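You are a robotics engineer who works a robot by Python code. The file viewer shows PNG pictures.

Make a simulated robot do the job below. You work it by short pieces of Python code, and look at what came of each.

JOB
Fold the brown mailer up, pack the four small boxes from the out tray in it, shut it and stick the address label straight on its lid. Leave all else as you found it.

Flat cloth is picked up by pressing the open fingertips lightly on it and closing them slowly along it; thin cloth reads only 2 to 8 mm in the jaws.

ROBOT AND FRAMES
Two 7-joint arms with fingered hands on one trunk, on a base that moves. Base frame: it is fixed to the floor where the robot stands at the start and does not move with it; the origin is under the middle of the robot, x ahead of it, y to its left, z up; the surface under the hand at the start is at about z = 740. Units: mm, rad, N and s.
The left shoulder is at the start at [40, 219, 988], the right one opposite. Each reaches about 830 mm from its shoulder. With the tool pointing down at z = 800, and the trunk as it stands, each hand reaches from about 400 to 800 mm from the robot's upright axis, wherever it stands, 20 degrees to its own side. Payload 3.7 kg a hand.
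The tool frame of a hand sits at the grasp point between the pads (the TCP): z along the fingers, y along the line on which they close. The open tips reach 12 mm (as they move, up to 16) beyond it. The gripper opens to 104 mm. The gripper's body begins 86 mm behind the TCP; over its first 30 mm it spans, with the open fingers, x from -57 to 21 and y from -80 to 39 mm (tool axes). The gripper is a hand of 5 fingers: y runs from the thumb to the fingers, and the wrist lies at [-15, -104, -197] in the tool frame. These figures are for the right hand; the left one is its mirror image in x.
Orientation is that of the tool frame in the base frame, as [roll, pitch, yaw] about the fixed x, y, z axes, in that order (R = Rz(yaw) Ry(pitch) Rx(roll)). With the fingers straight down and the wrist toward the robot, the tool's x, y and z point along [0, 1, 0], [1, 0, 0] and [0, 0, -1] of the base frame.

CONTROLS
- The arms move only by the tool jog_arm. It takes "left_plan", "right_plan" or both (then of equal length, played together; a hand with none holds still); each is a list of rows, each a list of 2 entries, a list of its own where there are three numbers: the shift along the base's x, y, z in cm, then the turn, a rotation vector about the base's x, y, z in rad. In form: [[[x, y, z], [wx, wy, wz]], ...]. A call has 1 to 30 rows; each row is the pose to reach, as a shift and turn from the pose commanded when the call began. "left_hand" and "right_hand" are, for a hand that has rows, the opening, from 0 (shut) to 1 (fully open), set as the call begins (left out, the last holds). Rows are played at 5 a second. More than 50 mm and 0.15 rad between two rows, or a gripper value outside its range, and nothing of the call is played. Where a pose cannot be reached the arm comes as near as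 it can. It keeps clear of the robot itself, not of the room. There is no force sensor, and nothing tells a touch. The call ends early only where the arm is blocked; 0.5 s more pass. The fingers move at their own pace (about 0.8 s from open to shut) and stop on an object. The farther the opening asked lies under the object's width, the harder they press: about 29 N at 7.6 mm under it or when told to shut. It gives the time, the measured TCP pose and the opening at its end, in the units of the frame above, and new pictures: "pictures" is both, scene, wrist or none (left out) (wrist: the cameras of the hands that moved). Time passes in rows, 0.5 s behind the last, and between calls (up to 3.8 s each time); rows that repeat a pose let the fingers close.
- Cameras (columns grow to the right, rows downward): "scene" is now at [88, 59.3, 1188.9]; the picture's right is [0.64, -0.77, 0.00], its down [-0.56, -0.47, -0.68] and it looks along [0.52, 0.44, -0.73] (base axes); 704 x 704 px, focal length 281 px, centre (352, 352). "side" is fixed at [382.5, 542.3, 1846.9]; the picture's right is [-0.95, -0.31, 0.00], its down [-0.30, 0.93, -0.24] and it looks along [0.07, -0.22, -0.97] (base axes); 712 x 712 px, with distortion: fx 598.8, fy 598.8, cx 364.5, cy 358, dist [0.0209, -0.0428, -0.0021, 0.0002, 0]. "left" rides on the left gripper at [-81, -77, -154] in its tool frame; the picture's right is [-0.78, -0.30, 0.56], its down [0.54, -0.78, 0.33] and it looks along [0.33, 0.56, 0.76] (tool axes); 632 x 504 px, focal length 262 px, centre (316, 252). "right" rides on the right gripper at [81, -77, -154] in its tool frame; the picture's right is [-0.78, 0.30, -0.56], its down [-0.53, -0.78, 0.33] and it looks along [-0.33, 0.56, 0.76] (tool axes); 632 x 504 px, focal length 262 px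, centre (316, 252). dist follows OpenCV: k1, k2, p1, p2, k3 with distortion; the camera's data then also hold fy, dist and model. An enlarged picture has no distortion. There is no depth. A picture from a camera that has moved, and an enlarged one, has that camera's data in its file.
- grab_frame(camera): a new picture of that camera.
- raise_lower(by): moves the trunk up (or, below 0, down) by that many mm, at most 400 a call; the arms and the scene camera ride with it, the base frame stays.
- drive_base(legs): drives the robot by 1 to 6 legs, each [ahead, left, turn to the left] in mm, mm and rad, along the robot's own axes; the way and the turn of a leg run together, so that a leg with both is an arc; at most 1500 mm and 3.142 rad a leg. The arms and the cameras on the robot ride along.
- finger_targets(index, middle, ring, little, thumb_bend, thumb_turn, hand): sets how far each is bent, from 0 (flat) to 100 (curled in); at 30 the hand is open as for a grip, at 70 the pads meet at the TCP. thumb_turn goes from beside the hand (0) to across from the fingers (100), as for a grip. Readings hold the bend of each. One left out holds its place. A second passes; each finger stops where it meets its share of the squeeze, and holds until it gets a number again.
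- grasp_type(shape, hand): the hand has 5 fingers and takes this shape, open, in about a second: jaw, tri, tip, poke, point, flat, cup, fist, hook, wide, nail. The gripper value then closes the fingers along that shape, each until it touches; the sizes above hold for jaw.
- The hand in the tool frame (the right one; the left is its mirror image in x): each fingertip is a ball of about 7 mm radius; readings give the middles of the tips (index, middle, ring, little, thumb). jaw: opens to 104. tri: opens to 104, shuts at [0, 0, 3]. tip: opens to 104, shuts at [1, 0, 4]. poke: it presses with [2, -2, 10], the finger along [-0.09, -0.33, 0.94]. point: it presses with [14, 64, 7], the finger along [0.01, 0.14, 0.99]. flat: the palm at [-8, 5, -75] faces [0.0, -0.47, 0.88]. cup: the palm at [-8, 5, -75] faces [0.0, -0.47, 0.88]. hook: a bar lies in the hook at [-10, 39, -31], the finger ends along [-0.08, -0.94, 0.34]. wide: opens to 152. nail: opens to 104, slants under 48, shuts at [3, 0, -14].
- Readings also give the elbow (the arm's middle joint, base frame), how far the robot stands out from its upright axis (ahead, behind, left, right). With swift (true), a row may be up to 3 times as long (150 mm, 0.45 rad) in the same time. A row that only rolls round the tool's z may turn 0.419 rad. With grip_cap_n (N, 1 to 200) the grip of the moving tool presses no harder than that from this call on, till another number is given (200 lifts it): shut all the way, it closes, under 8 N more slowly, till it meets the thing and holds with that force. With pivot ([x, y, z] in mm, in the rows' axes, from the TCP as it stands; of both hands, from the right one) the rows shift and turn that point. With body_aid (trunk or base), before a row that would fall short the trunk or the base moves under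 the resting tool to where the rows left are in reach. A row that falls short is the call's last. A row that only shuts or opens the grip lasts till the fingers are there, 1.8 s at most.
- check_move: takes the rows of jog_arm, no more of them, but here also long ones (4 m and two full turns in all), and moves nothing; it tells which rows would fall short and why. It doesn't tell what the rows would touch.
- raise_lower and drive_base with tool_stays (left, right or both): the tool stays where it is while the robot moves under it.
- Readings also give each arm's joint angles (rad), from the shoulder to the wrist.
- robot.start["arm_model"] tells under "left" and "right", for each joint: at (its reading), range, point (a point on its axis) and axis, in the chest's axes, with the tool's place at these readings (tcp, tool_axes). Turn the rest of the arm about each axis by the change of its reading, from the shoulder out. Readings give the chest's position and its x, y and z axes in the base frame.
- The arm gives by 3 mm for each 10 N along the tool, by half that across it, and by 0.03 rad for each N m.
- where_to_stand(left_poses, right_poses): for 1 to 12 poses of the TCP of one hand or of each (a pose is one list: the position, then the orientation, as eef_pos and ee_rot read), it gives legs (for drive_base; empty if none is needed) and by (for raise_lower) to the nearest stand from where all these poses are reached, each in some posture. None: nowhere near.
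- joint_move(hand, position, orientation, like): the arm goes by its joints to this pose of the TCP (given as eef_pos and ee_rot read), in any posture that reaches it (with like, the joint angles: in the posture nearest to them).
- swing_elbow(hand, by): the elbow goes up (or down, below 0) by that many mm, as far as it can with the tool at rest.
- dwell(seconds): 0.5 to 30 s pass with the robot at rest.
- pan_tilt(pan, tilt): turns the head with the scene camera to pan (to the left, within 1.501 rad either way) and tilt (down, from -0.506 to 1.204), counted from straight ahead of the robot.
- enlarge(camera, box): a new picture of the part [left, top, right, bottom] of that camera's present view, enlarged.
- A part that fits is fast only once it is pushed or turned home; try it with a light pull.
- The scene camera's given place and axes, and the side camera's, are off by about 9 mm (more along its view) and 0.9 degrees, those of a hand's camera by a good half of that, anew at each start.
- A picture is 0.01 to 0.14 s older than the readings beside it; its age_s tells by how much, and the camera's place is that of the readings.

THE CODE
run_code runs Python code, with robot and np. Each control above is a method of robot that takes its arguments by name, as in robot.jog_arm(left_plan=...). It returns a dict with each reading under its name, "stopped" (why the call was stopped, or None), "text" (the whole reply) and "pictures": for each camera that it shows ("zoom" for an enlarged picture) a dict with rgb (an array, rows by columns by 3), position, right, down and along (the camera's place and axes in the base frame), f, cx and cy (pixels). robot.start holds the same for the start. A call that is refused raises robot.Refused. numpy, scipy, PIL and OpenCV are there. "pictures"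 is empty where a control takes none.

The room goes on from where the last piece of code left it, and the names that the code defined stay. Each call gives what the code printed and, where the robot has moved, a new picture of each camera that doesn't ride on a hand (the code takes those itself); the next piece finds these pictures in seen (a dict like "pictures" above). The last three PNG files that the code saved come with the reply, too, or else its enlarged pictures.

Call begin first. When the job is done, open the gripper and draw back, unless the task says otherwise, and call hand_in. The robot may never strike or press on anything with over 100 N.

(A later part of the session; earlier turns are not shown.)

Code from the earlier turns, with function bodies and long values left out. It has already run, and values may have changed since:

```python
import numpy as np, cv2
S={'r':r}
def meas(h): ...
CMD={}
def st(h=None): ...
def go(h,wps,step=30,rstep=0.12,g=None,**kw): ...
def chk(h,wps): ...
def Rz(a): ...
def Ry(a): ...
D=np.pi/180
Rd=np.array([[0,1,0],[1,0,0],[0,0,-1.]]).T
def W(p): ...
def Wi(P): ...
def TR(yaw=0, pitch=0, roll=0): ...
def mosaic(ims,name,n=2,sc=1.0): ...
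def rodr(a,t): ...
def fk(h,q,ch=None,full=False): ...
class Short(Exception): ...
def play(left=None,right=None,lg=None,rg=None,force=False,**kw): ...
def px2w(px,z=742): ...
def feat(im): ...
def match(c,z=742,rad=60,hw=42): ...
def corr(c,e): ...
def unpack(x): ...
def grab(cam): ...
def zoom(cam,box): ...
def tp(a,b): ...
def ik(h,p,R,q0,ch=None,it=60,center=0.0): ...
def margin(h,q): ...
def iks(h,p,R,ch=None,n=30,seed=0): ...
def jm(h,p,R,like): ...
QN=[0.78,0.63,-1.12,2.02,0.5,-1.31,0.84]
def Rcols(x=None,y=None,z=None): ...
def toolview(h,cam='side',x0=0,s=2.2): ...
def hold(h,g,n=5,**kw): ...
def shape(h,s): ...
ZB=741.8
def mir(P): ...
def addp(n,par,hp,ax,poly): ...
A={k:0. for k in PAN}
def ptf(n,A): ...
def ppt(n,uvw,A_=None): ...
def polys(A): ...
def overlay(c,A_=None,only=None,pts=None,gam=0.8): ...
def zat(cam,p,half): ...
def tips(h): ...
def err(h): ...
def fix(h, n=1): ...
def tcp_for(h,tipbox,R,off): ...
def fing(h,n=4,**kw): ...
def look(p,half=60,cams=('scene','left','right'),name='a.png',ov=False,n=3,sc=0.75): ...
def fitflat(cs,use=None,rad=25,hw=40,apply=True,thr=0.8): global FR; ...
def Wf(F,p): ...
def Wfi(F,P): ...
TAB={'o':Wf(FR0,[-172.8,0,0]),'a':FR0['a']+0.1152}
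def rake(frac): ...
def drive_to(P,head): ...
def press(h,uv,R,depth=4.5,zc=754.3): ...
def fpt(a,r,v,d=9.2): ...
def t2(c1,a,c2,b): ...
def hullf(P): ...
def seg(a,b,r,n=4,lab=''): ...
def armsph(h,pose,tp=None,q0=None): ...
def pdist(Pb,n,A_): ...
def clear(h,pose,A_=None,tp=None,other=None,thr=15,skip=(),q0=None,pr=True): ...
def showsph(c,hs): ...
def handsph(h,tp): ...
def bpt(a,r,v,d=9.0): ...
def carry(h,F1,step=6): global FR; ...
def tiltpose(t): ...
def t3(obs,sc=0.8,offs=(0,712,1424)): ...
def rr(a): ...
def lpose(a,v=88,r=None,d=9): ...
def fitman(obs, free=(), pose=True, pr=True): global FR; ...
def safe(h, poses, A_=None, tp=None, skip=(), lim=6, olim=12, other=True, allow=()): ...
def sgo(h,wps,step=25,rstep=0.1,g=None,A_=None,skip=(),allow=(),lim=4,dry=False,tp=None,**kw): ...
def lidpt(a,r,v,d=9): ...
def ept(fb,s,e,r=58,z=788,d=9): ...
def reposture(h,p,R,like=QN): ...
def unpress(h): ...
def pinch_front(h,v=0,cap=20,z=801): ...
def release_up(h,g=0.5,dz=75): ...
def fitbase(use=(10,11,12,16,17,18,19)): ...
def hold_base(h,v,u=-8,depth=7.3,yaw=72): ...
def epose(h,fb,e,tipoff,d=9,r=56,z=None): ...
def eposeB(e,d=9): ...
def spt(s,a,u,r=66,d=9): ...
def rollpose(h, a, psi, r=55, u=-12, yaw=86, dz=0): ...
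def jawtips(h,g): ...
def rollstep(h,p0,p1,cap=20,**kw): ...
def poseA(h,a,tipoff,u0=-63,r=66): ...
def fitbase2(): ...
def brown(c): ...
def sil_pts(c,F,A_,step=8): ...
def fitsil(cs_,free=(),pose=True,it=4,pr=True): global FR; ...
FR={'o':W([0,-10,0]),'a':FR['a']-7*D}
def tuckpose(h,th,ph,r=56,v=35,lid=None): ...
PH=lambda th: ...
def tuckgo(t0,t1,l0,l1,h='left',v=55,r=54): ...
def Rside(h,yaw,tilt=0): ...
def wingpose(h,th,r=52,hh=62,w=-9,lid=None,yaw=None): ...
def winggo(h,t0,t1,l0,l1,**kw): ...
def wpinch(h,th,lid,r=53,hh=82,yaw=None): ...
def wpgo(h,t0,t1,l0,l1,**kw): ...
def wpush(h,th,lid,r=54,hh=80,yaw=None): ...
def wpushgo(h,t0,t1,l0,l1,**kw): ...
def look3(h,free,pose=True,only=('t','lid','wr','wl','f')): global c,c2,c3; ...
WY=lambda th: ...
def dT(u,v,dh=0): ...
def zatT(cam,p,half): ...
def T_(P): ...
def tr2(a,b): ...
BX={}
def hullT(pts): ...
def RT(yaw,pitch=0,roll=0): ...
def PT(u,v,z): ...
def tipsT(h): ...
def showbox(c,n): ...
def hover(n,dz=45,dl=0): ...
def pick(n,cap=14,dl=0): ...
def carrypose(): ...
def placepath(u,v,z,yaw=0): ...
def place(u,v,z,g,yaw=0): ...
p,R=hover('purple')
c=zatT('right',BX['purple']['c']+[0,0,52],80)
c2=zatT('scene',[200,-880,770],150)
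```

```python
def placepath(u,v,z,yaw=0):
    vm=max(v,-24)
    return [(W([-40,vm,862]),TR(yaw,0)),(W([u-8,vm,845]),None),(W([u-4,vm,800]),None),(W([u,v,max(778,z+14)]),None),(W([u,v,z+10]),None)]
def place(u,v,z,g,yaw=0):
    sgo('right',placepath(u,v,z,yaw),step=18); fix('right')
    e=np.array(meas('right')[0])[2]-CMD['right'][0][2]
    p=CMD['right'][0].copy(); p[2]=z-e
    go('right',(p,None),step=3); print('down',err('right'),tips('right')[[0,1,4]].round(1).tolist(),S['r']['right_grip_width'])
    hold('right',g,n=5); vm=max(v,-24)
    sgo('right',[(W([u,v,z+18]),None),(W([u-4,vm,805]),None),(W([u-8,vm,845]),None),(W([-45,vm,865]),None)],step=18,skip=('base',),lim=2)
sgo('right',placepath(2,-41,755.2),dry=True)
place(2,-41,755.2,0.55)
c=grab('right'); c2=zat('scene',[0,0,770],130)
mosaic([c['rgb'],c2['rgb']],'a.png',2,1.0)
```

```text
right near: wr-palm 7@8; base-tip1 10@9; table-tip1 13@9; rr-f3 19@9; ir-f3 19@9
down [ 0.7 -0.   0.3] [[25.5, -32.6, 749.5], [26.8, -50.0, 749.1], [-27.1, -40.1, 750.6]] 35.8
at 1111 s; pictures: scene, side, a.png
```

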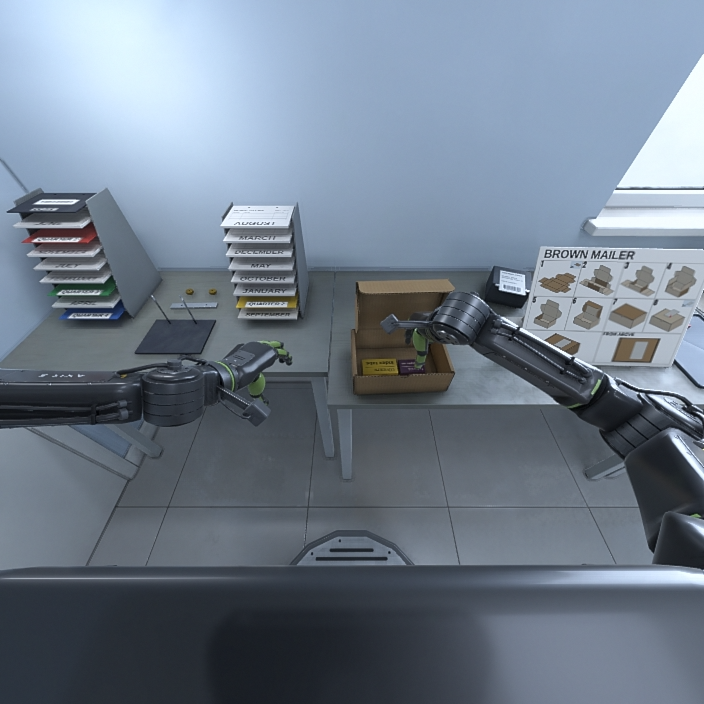

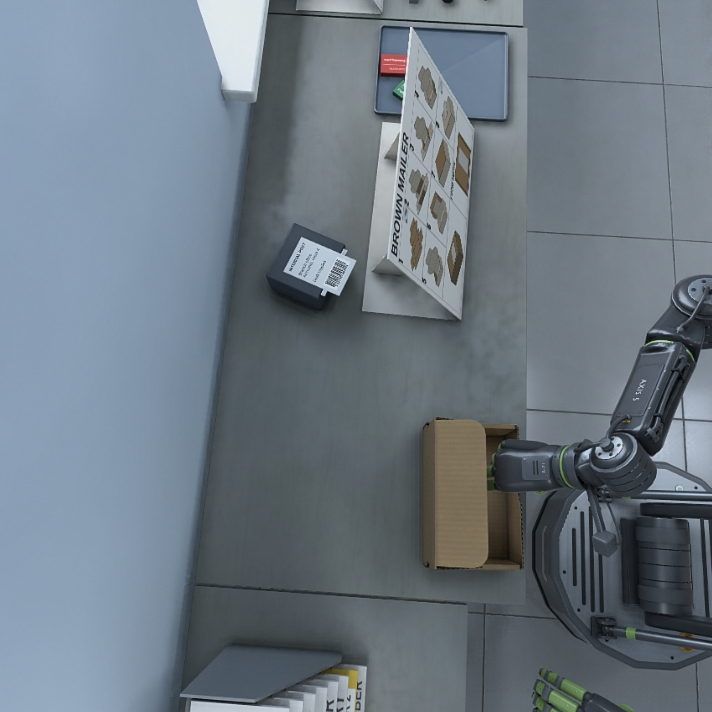

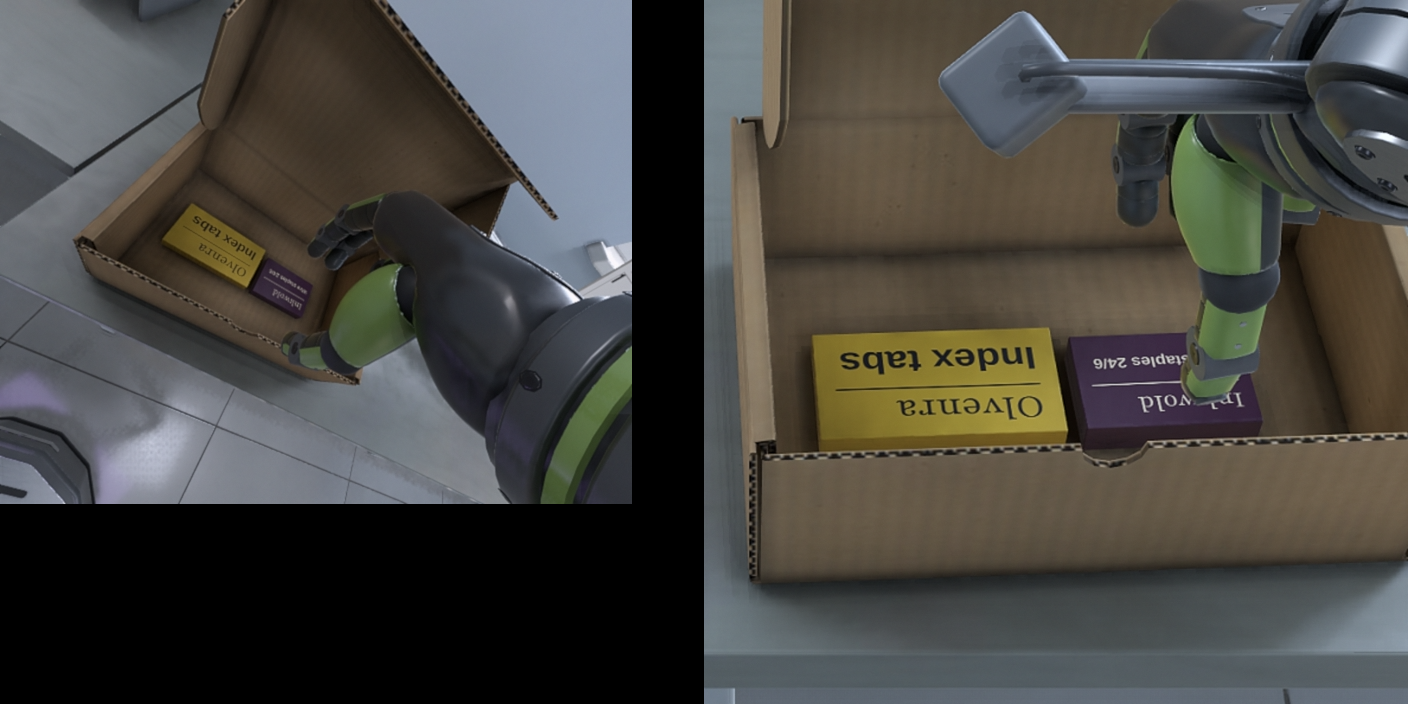

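```python
sgo('right',[carrypose()],step=25)
dT(-480,-800,30)
sgo('right',[(PT(40,-880,860),RT(55))])
dT(-375,-800,30)
p,R=hover('red'); hold('right',0.6,n=1)
print(chk('right',[(p+[0,0,30],R),(p,R),(p-[0,0,46],R)]).split('\n')[0])
sgo('right',[(p+[0,0,30],R),(p,R)],dry=True)
sgo('right',[(p+[0,0,30],R),(p,R)]); fix('right')
c=zatT('right',BX['red']['c'],90); c2=grab('right')
mosaic([showbox(c,'red'),showbox(c2,'green')],'a.png',2,1.0); st(); print(tipsT('right').round(1))
```

```text
robot at [-626.6 -787.6 1146.9] 27.629738653130044
TAB [-487. -794. 1147.]
robot at [-512.3 -797.2 1146.4] 27.60546829587133
TAB [-373. -799. 1146.]
every row is in reach
left pos [142.9 -38.6 884.1] err [-0.3  0.3 -0.1] rerr [0.0, -0.001, 0.0] w 79.9 q [1.578, 1.084, -2.018, 2.393, 0.274, -0.923, 1.454] elb [-247.4, 58.2, 1138.4]
right pos [ 603.7 -350.4  801.3] err [ 0.4 -0.   0.3] rerr [0.0, 0.002, 0.001] w 61.5 q [0.867, 0.927, -0.813, 1.045, 1.742, -1.215, -1.187] elb [414.0, -632.7, 1028.0]
[[ 278.5 -833.1  797.6]
 [ 296.1 -834.3  797.5]
 [ 311.1 -879.2  856.4]
 [ 322.9 -880.6  863. ]
 [ 285.8 -910.7  798.1]]
at 1127 s; pictures: scene, side, a.png
```

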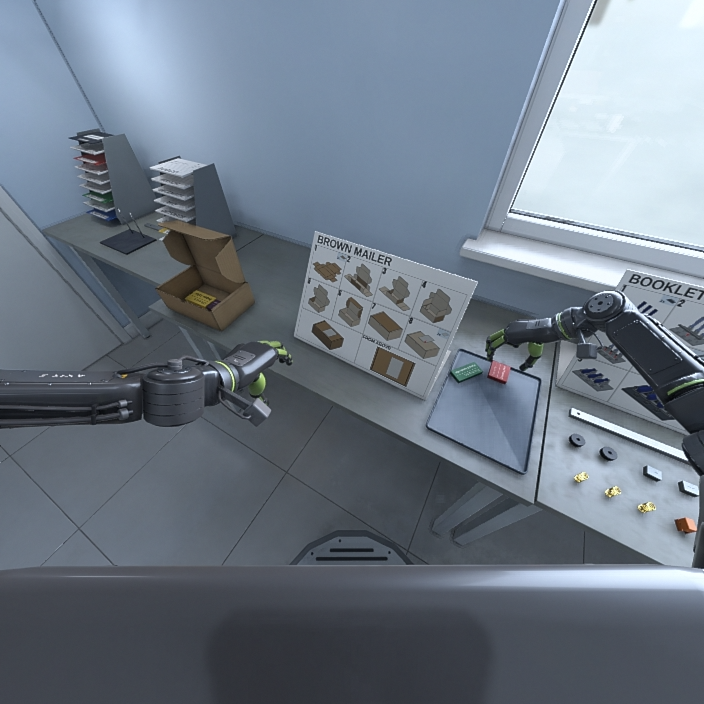

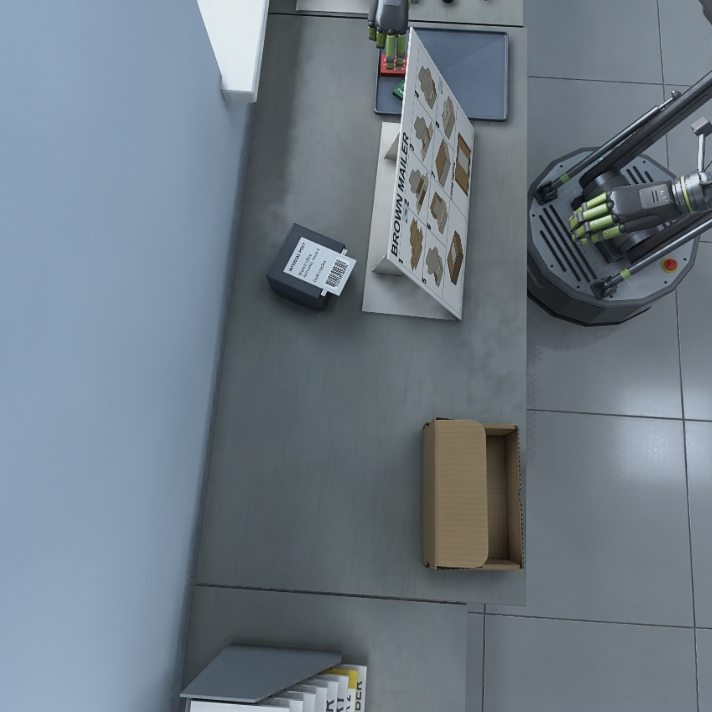

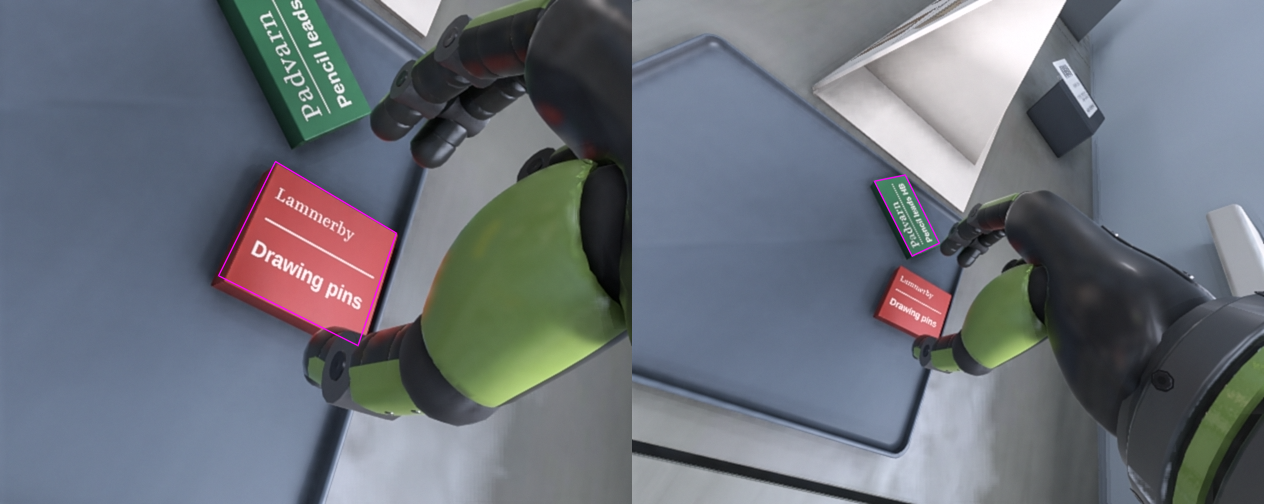

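```python
hold('right',0.55,n=3)
pick('red',dl=-2.5)
c=zatT('right',BX['red']['c']+[0,0,52],80); c2=zatT('scene',[250,-850,770],120); mosaic([c['rgb'],showbox(c2,'green')],'a.png',2,1.0)
```

```text
down [-2.1 -0.6  0.4] [[279.0, -837.0, 751.1], [296.3, -837.4, 751.0], [286.2, -908.4, 752.7]]
w 40.9 [[279.0, -845.1, 751.3], [296.3, -845.0, 749.9], [285.8, -900.0, 752.2]]
w 40.1 [-2.4 -1.2  0. ]
at 1135 s; pictures: scene, side, a.png
```

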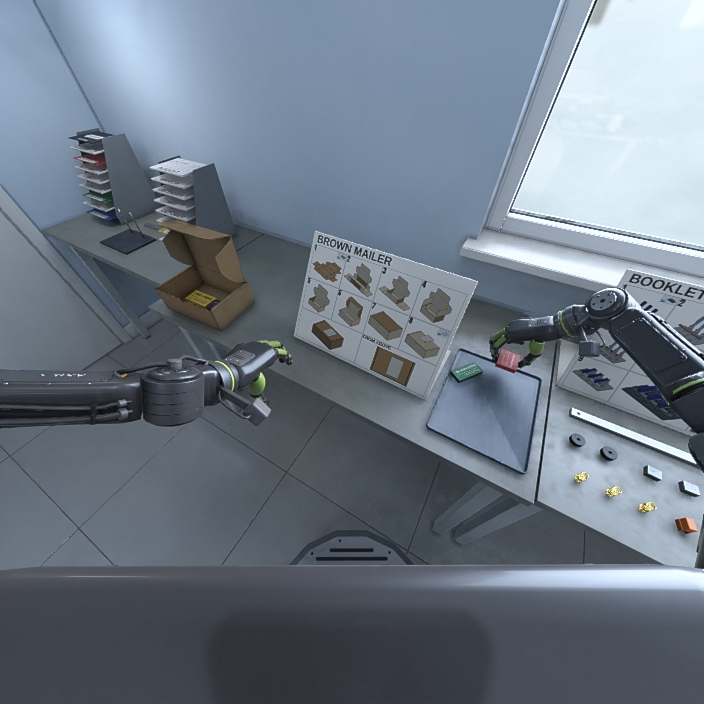

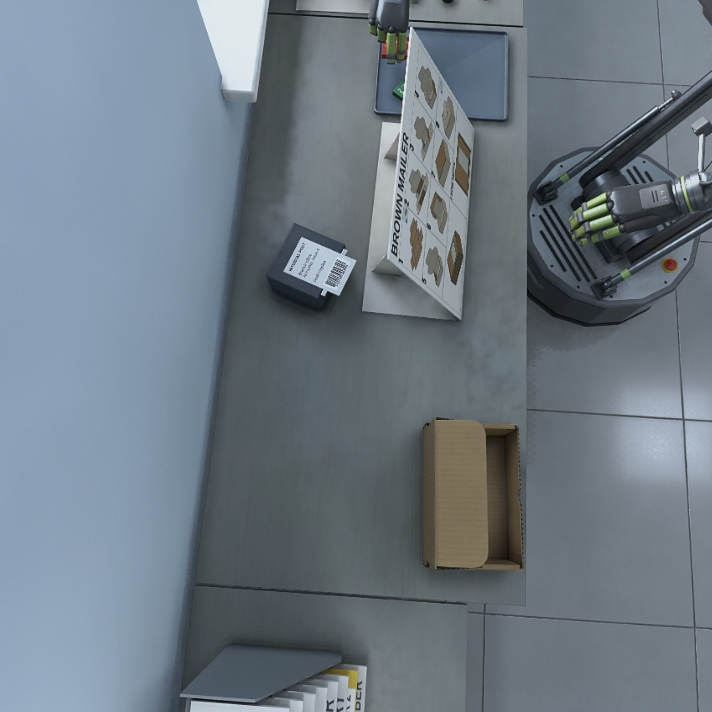

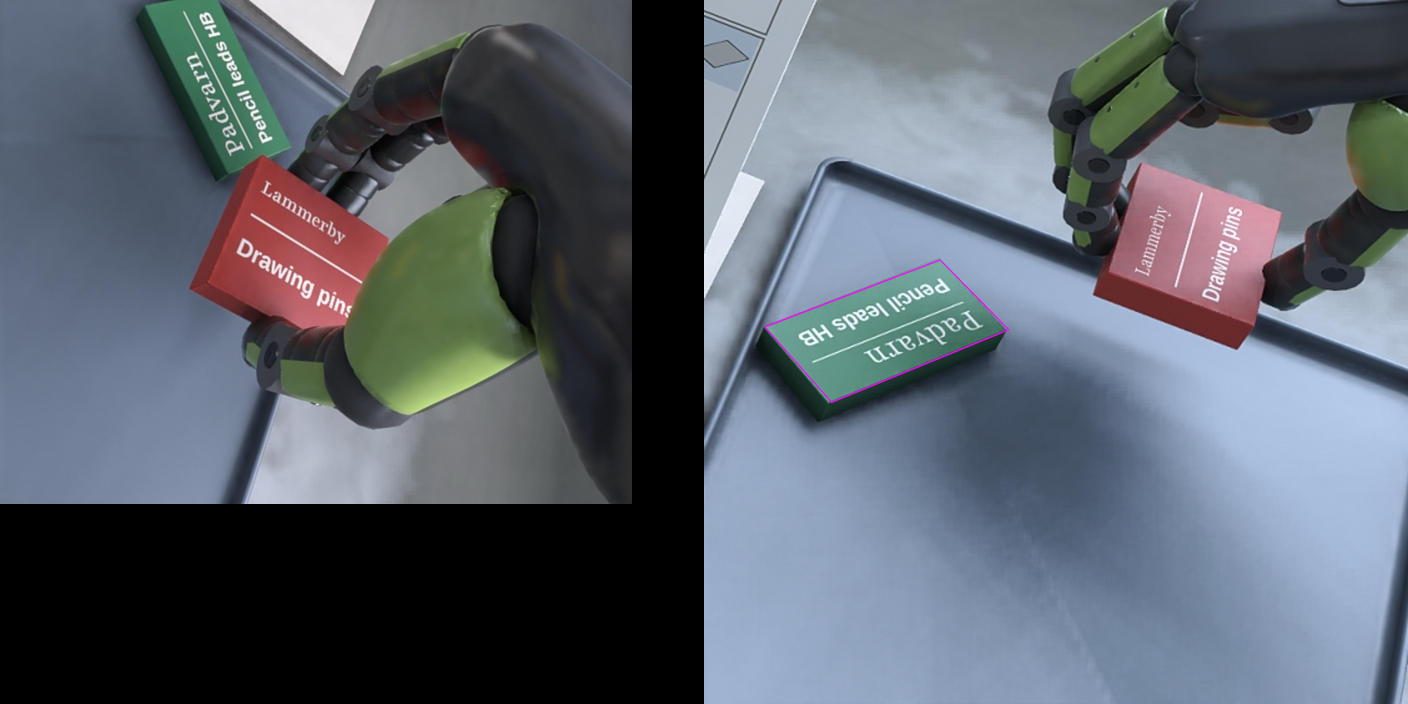

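```python
sgo('right',[(PT(230,-880,850),RT(80)),(PT(110,-860,870),RT(45))],step=25)
dT(-455,-780,0)
sgo('right',[carrypose()],step=25)
dT(-445,100)
print('w',S['r']['right_grip_width'])
assert S['r']['right_grip_width']>35
sgo('right',placepath(2,-37,769),dry=True)
place(2,-37,769.2,0.56)
c=grab('right'); c2=zat('scene',[0,0,770],130)
mosaic([c['rgb'],c2['rgb']],'a.png',2,1.0)
```

```text
robot at [-592.5 -773.3 1145.5] -2.764135178717925
TAB [-454. -779. 1146.]
robot at [-553.8   64.1 1145.4] -2.375119712488719
TAB [-449.   60. 1145.]
w 39.9
right near: wr-palm 9@9; lid-f1 20@9; b-f1 20@10
down [-1.5 -1.1 -0.3] [[27.3, -30.4, 765.1], [27.6, -47.6, 764.8], [-28.6, -38.0, 766.6]] 39.9
at 1157 s; pictures: scene, side, a.png
```

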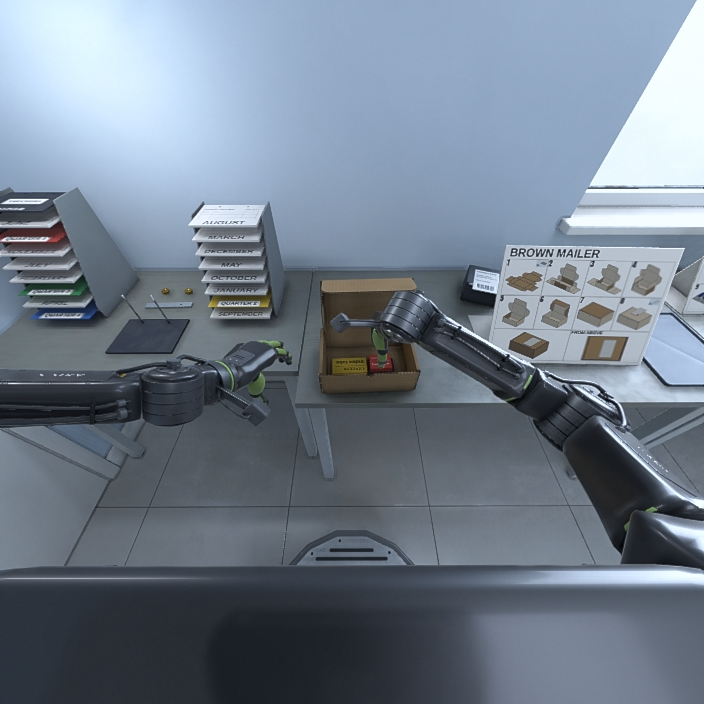

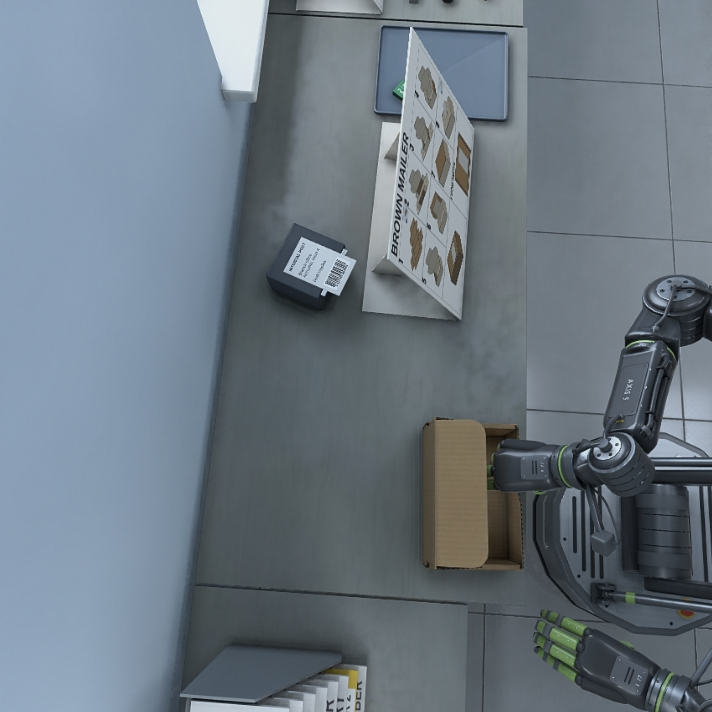

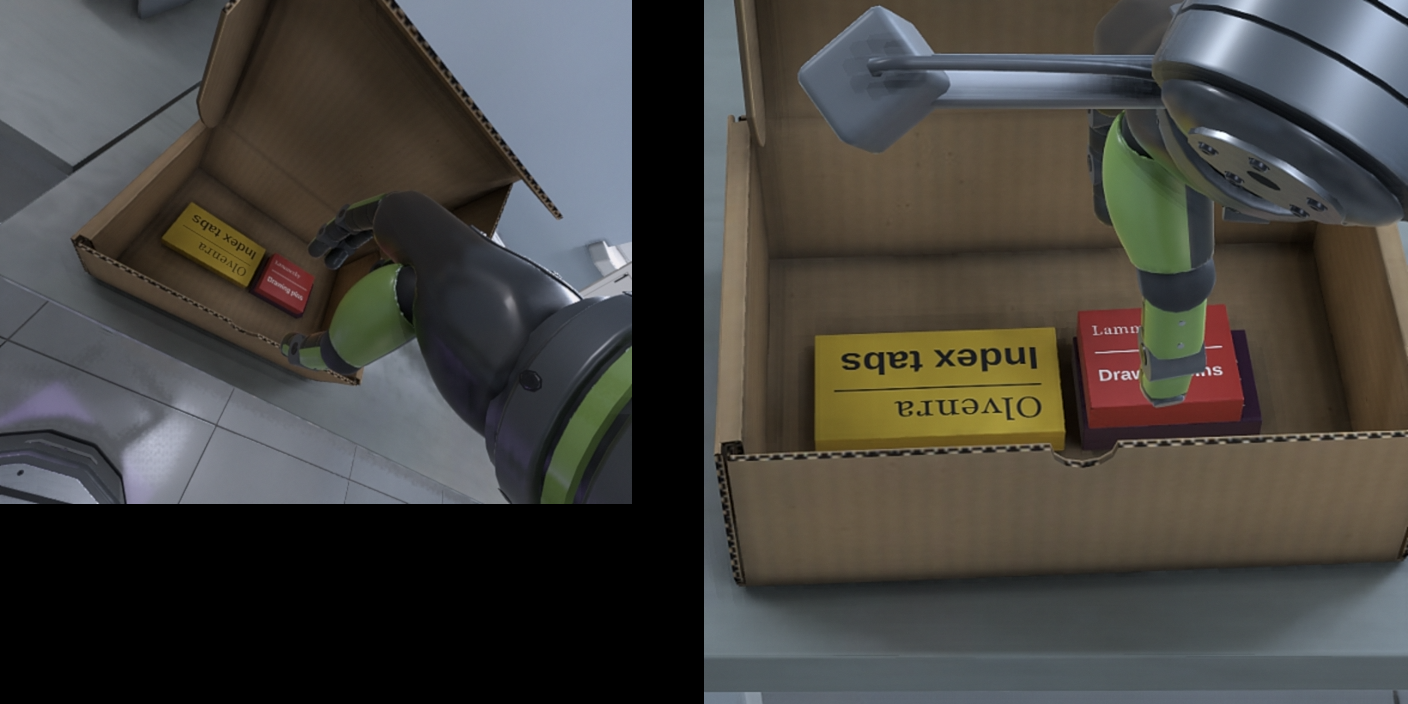

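```python
sgo('right',[carrypose()],step=25)
dT(-480,-800,30)
sgo('right',[(PT(40,-880,850),RT(50))])
dT(-400,-800,30)
hold('right',0.47,n=3)
for dl in (-6,-10,-14):
    p,R=hover('green',dz=25,dl=dl); print(dl,safe('right',[(p,R),hover('green',dz=0,dl=dl)])[1])
p,R=hover('green',dz=25,dl=-10)
sgo('right',[(PT(235,-870,800),R),(p,R)],dry=True)
print(Wfi(TAB,p))
```

```text
robot at [-613.2 -778.  1144.3] 29.469167930868167
TAB [-474. -784. 1144.]
robot at [-540.7 -796.2 1145.1] 27.743165877979894
TAB [-401. -799. 1145.]
-6 table-tip0 5@1; card-f0 16@1
-10 table-tip0 5@1; card-f0 18@1
-14 table-tip0 5@1
right near: card-f0 18@8
[ 252.9 -802.9  781. ]
at 1170 s; pictures: scene, side
```

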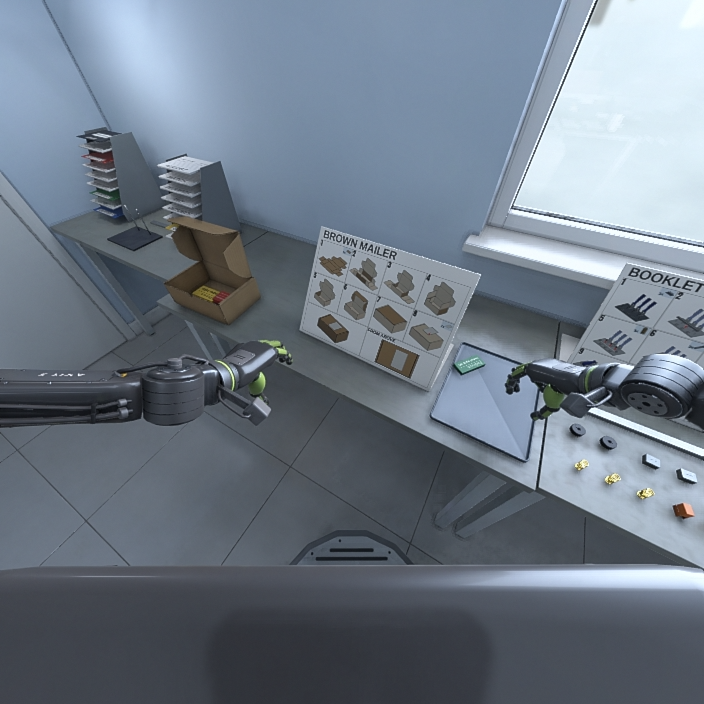

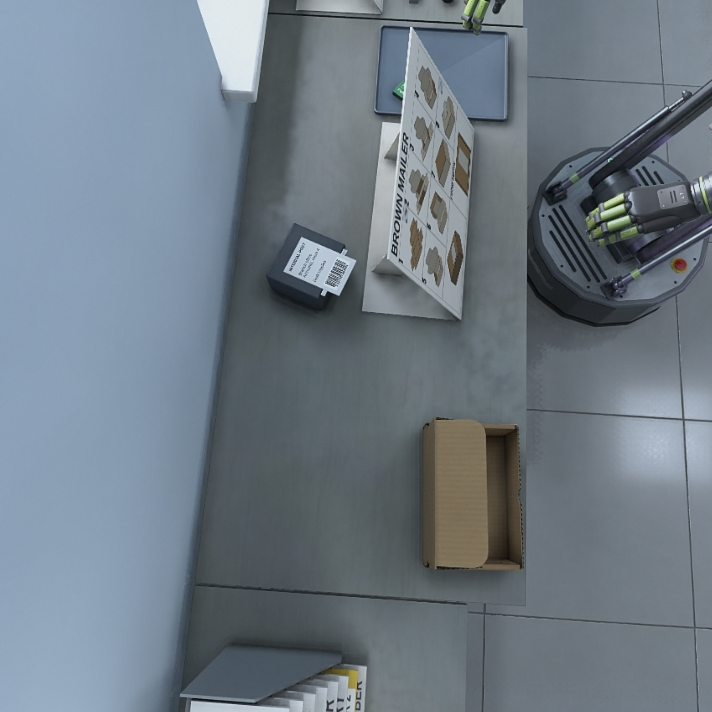

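```python
sgo('right',[(PT(235,-870,800),R),(p,R)],step=20); fix('right')
c=zatT('right',BX['green']['c'],90); c2=zatT('scene',[250,-800,790],120)
mosaic([showbox(c,'green'),showbox(c2,'green')],'a.png',2,1.0); print(tipsT('right').round(1))
```

```text
[[ 265.1 -771.4  778.3]
 [ 279.5 -781.2  778.3]
 [ 270.5 -822.4  838.1]
 [ 280.  -830.2  844.8]
 [ 236.1 -828.7  779.5]]
at 1173 s; pictures: scene, side, a.png
```

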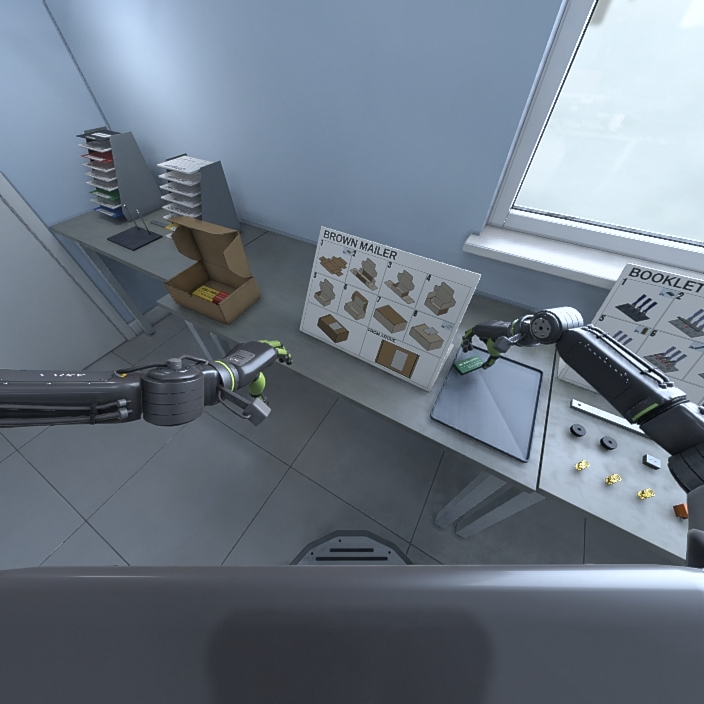

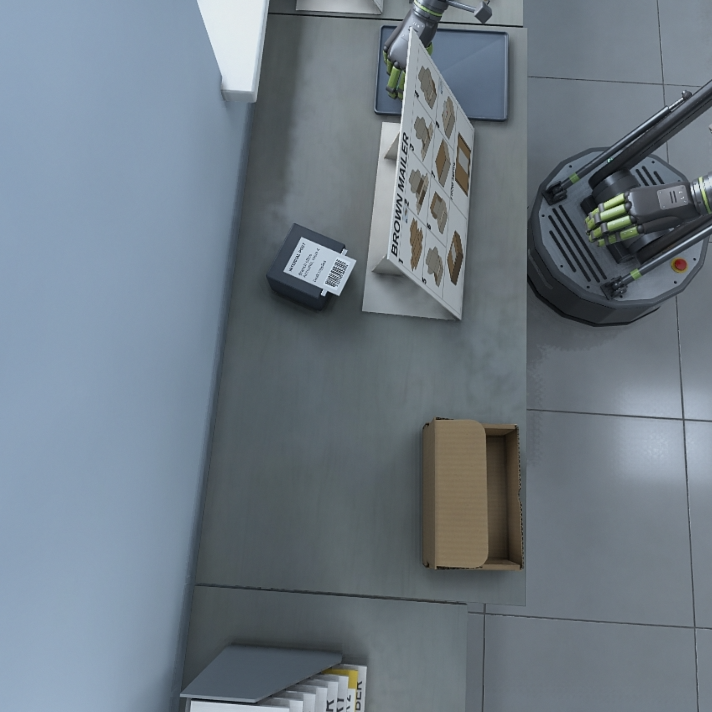

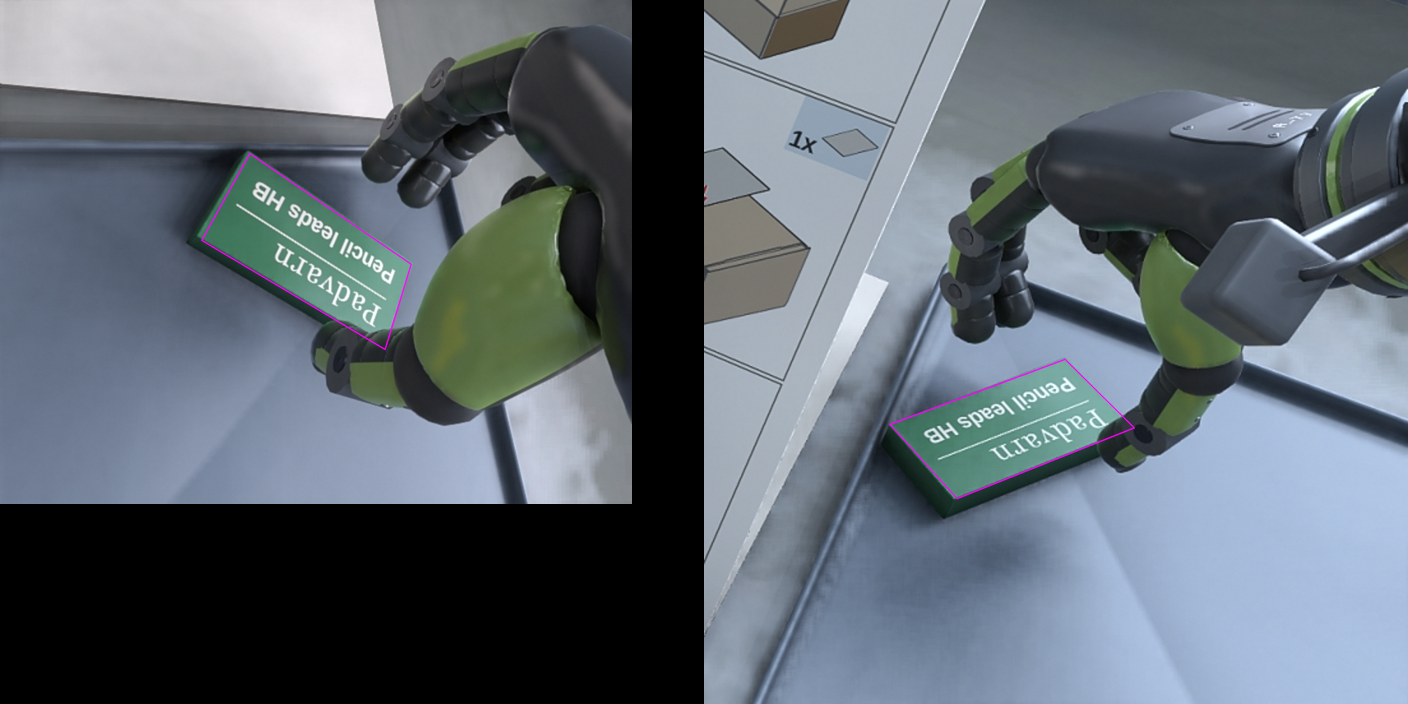

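```python
pick('green',dl=-10)
sgo('right',[(PT(235,-880,820),None)],step=18)
c=zatT('right',[235,-870,810],80); c2=zatT('scene',[230,-850,790],150); mosaic([c['rgb'],c2['rgb']],'a.png',2,1.0); print(S['r']['right_grip_width'])
```

```text
down [-0.2  1.9 -0.1] [[263.4, -769.7, 751.6], [277.8, -779.4, 751.6], [234.8, -827.2, 752.2]]
w 30.0 [[257.3, -778.2, 751.6], [270.7, -790.0, 750.9], [238.1, -821.8, 752.2]]
w 29.9 [1.5 2.3 0.3]
29.9
at 1181 s; pictures: scene, side, a.png
```

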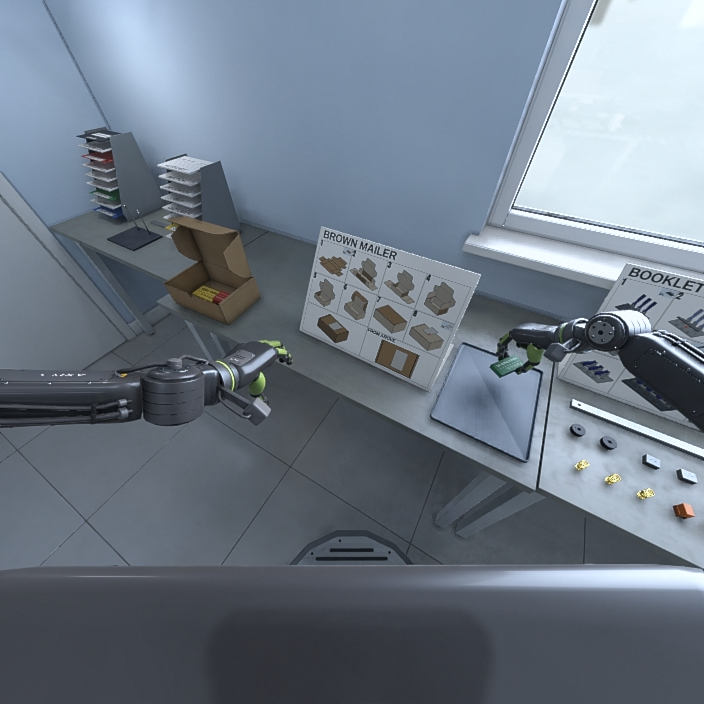

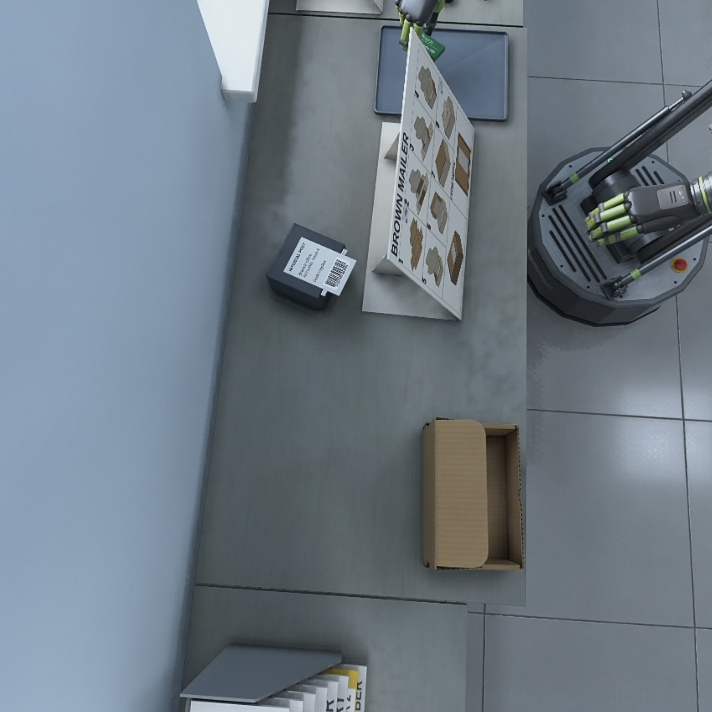

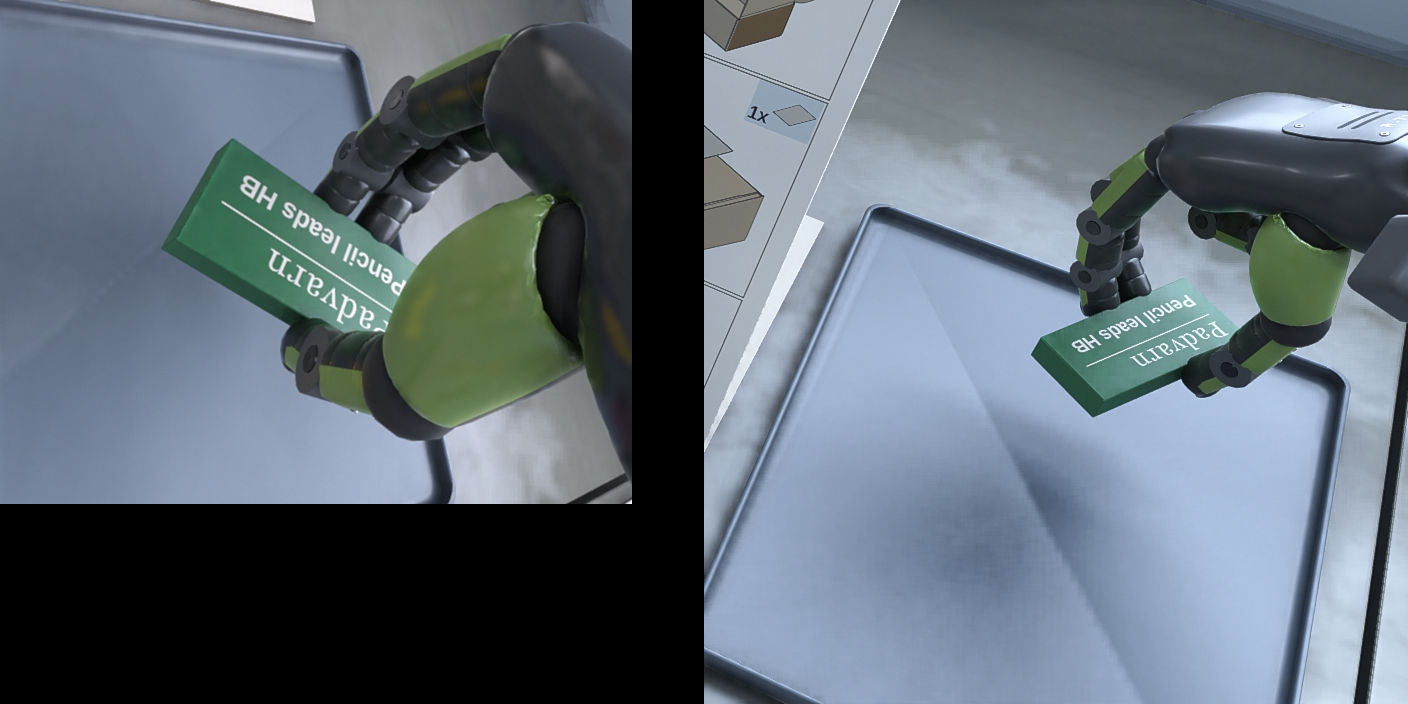

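```python
sgo('right',[(PT(90,-870,870),RT(40))],step=25)
dT(-455,-780,0)
sgo('right',[carrypose()],step=25)
dT(-445,130)
print('w',S['r']['right_grip_width'])
assert S['r']['right_grip_width']>25
sgo('right',placepath(2,34,767),dry=True)
place(2,34,767.3,0.48)
sgo('right',[(W([-90,-120,885]),None)])
c=zat('scene',[0,0,770],130); c2=zat('side',[40,0,900],200); fitsil([c2],free=('lid',))
mosaic([c['rgb'],overlay(c2,A,only=('f','t'))],'a.png',2,1.0)
```

```text
robot at [-593.2 -774.  1146. ] -2.871085213429855
TAB [-455. -779. 1146.]
robot at [-557.   164.6 1145.7] -0.9381120575562987
TAB [-456.  160. 1146.]
w 29.6
down [-0.9  1.3  0.2] [[21.5, 44.0, 764.5], [20.6, 26.7, 764.6], [-25.5, 34.2, 764.8]] 29.6
moved [-0.   0.1] -0.1 {'lid': 3.8} med res 0.3 inl 0.97 TAB [107.4  17.7] 2.2
at 1206 s; pictures: scene, side, a.png
```

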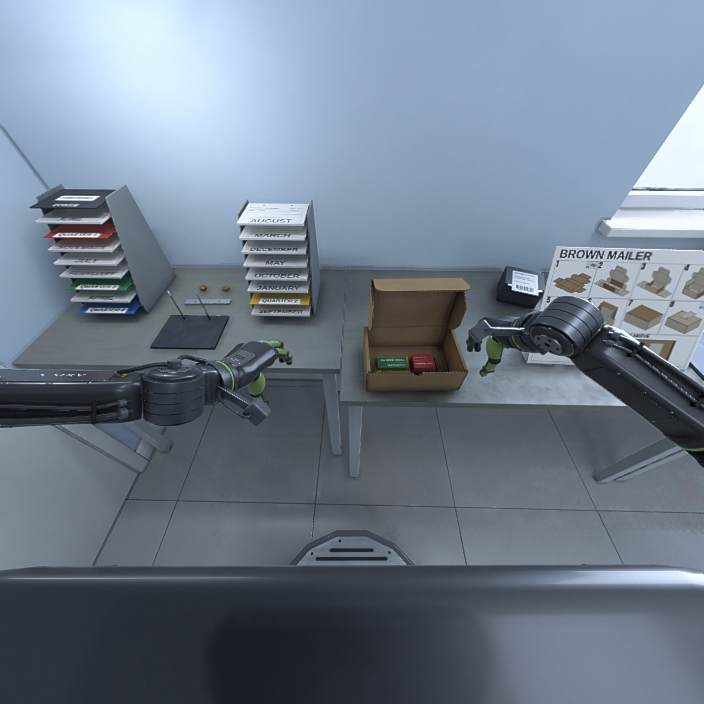

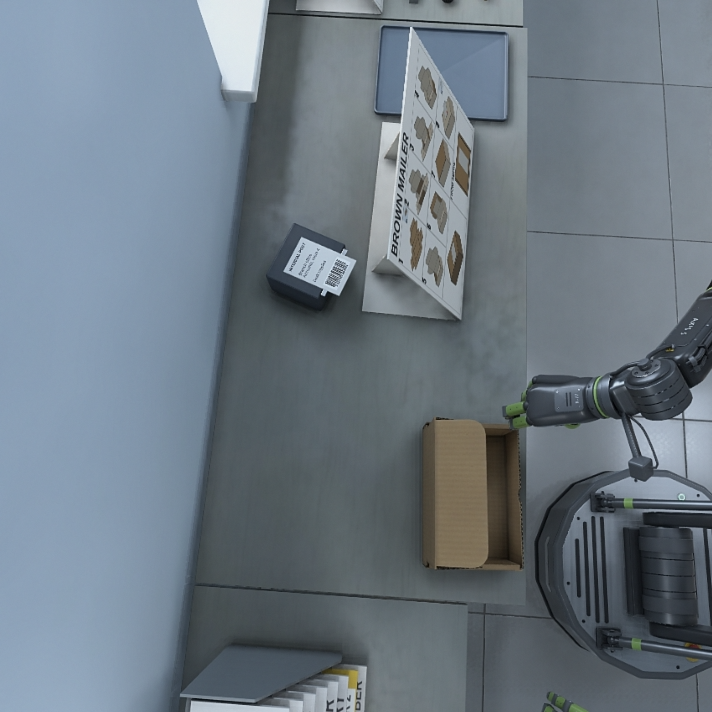

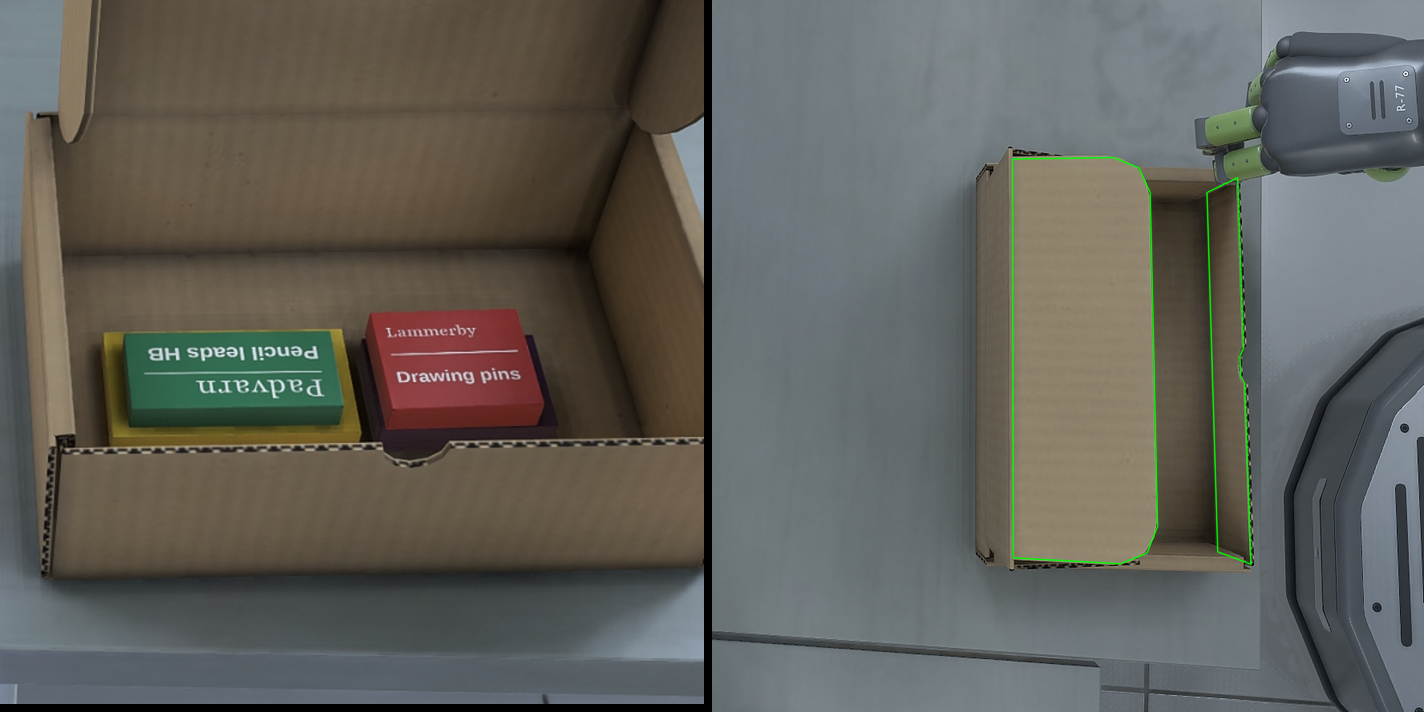

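```python
def closepose(lid,th,r=42,sep=67,v=0,pmin=5,gap=0):
    Ak=dict(A,lid=lid,t=th); T=ppt('t',[304+r,v,-8.4],Ak)
    Hh=ppt('lid',[155.2,v,0],Ak); n=ppt('lid',[155.2,v,-1],Ak)-Hh
    best=None
    for ph in np.arange(pmin,70,0.25):
        Fp=T+sep*np.array([np.cos(ph*D),0,np.sin(ph*D)]); d=(Fp-Hh)@n-8.4-gap
        if d>=0: best=ph; break
    return tcp_for('right',T,TR(0,best),[0,-sep/2,2.5]),Ak,best,d
def backpose(v=0,z=778,roll=20):
    R=Rz(FR['a'])@Ry(roll*D)@Rz(-90*D)@Rd
    ub=76.7+(z-ZB)/np.tan(A['b']*D)+1.6+7.5
    return tcp_for('left',[ub,v,z],R,[-3,0,3.5])
for l,t in [(4,73),(25,75),(45,75),(55,75),(55,90),(58,105),(71,105)]:
    ps,Ak,ph,d=closepose(l,t); print(l,t,Wi(ps[0]).round(0),ph,round(d,1),'tip',ppt('t',[376.5,0,-1.6],Ak).round(0))
bp=backpose(); print(Wi(bp[0]),Wi(bp[0]+bp[1]@np.array([15,-104,-197])))
for du,dv,dh,dz in [(-440,0,0,1120),(-420,-60,0,1100),(-440,0,-15,1120),(-430,80,-25,1120),(-400,0,-10,1140)]:
    ch=(W([du,dv,dz]),Rz(FR['a']+dh*D)); q=QN; out=[]
    for l,t in [(4,73),(45,75),(55,90),(71,105)]:
        ps=closepose(l,t)[0]; q,e,pts=ik('right',*ps,q,ch,center=0.3); out.append((round(float(e),1),round(margin('right',q),2)))
    q,e,pts=ik('left',*bp,QN,ch,center=0.3)
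    print(du,dv,dh,dz,out,'back',round(e,1),round(margin('left',q),2),q.round(2),'elbow',Wfi(TAB,pts[3]).round(0))
```

```text
4 73 [ 74.   0. 994.] 5.0 20.7 tip [ 10.   0. 991.]
25 75 [ 16.   0. 967.] 5.0 17.4 tip [-46.   0. 951.]
45 75 [-26.   0. 925.] 5.0 6.9 tip [-83.   0. 900.]
55 75 [-41.  -0. 900.] 6.25 0.2 tip [-95.   0. 870.]
55 90 [-36.   0. 893.] 10.75 0.2 tip [-82.   0. 856.]
58 105 [-31.  -0. 880.] 14.75 0.2 tip [-67.   0. 839.]
71 105 [-42.   0. 854.] 27.75 0.2 tip [-67.   0. 805.]
[ 91.9   0.  780.3] [173.3 104.  960.3]
-440 0 0 1120 [(0.0, 0.56), (0.0, 0.37), (0.0, 0.3), (0.0, 0.28)] back 0.0 0.35 [ 1.2 -0.  -1.   0.4  1.7 -1.5 -1.2] elbow [  -1.  205. 1017.]
-420 -60 0 1100 [(0.0, 0.54), (0.0, 0.47), (0.0, 0.36), (26.9, 0.03)] back 0.0 0.51 [ 1.2  0.3 -1.1  0.8  1.8 -1.5 -1. ] elbow [  6. 239. 984.]
-440 0 -15 1120 [(0.0, 0.41), (0.0, 0.46), (0.0, 0.43), (0.0, 0.43)] back 0.0 0.62 [ 1.   0.5 -1.   1.   1.8 -1.4 -0.9] elbow [ 29. 284. 982.]
-430 80 -25 1120 [(0.0, 0.44), (0.0, 0.5), (0.0, 0.42), (0.0, 0.34)] back 0.0 0.73 [ 0.9  0.6 -1.   1.2  1.7 -1.3 -0.7] elbow [ 67. 334. 972.]
-400 0 -10 1140 [(0.0, 0.54), (0.0, 0.37), (0.0, 0.31), (0.0, 0.32)] back 0.0 0.67 [ 1.   0.5 -1.1  1.1  1.7 -1.3 -0.8] elbow [ 40. 300. 986.]
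at 1206 s; pictures: none, as the robot has not moved
```

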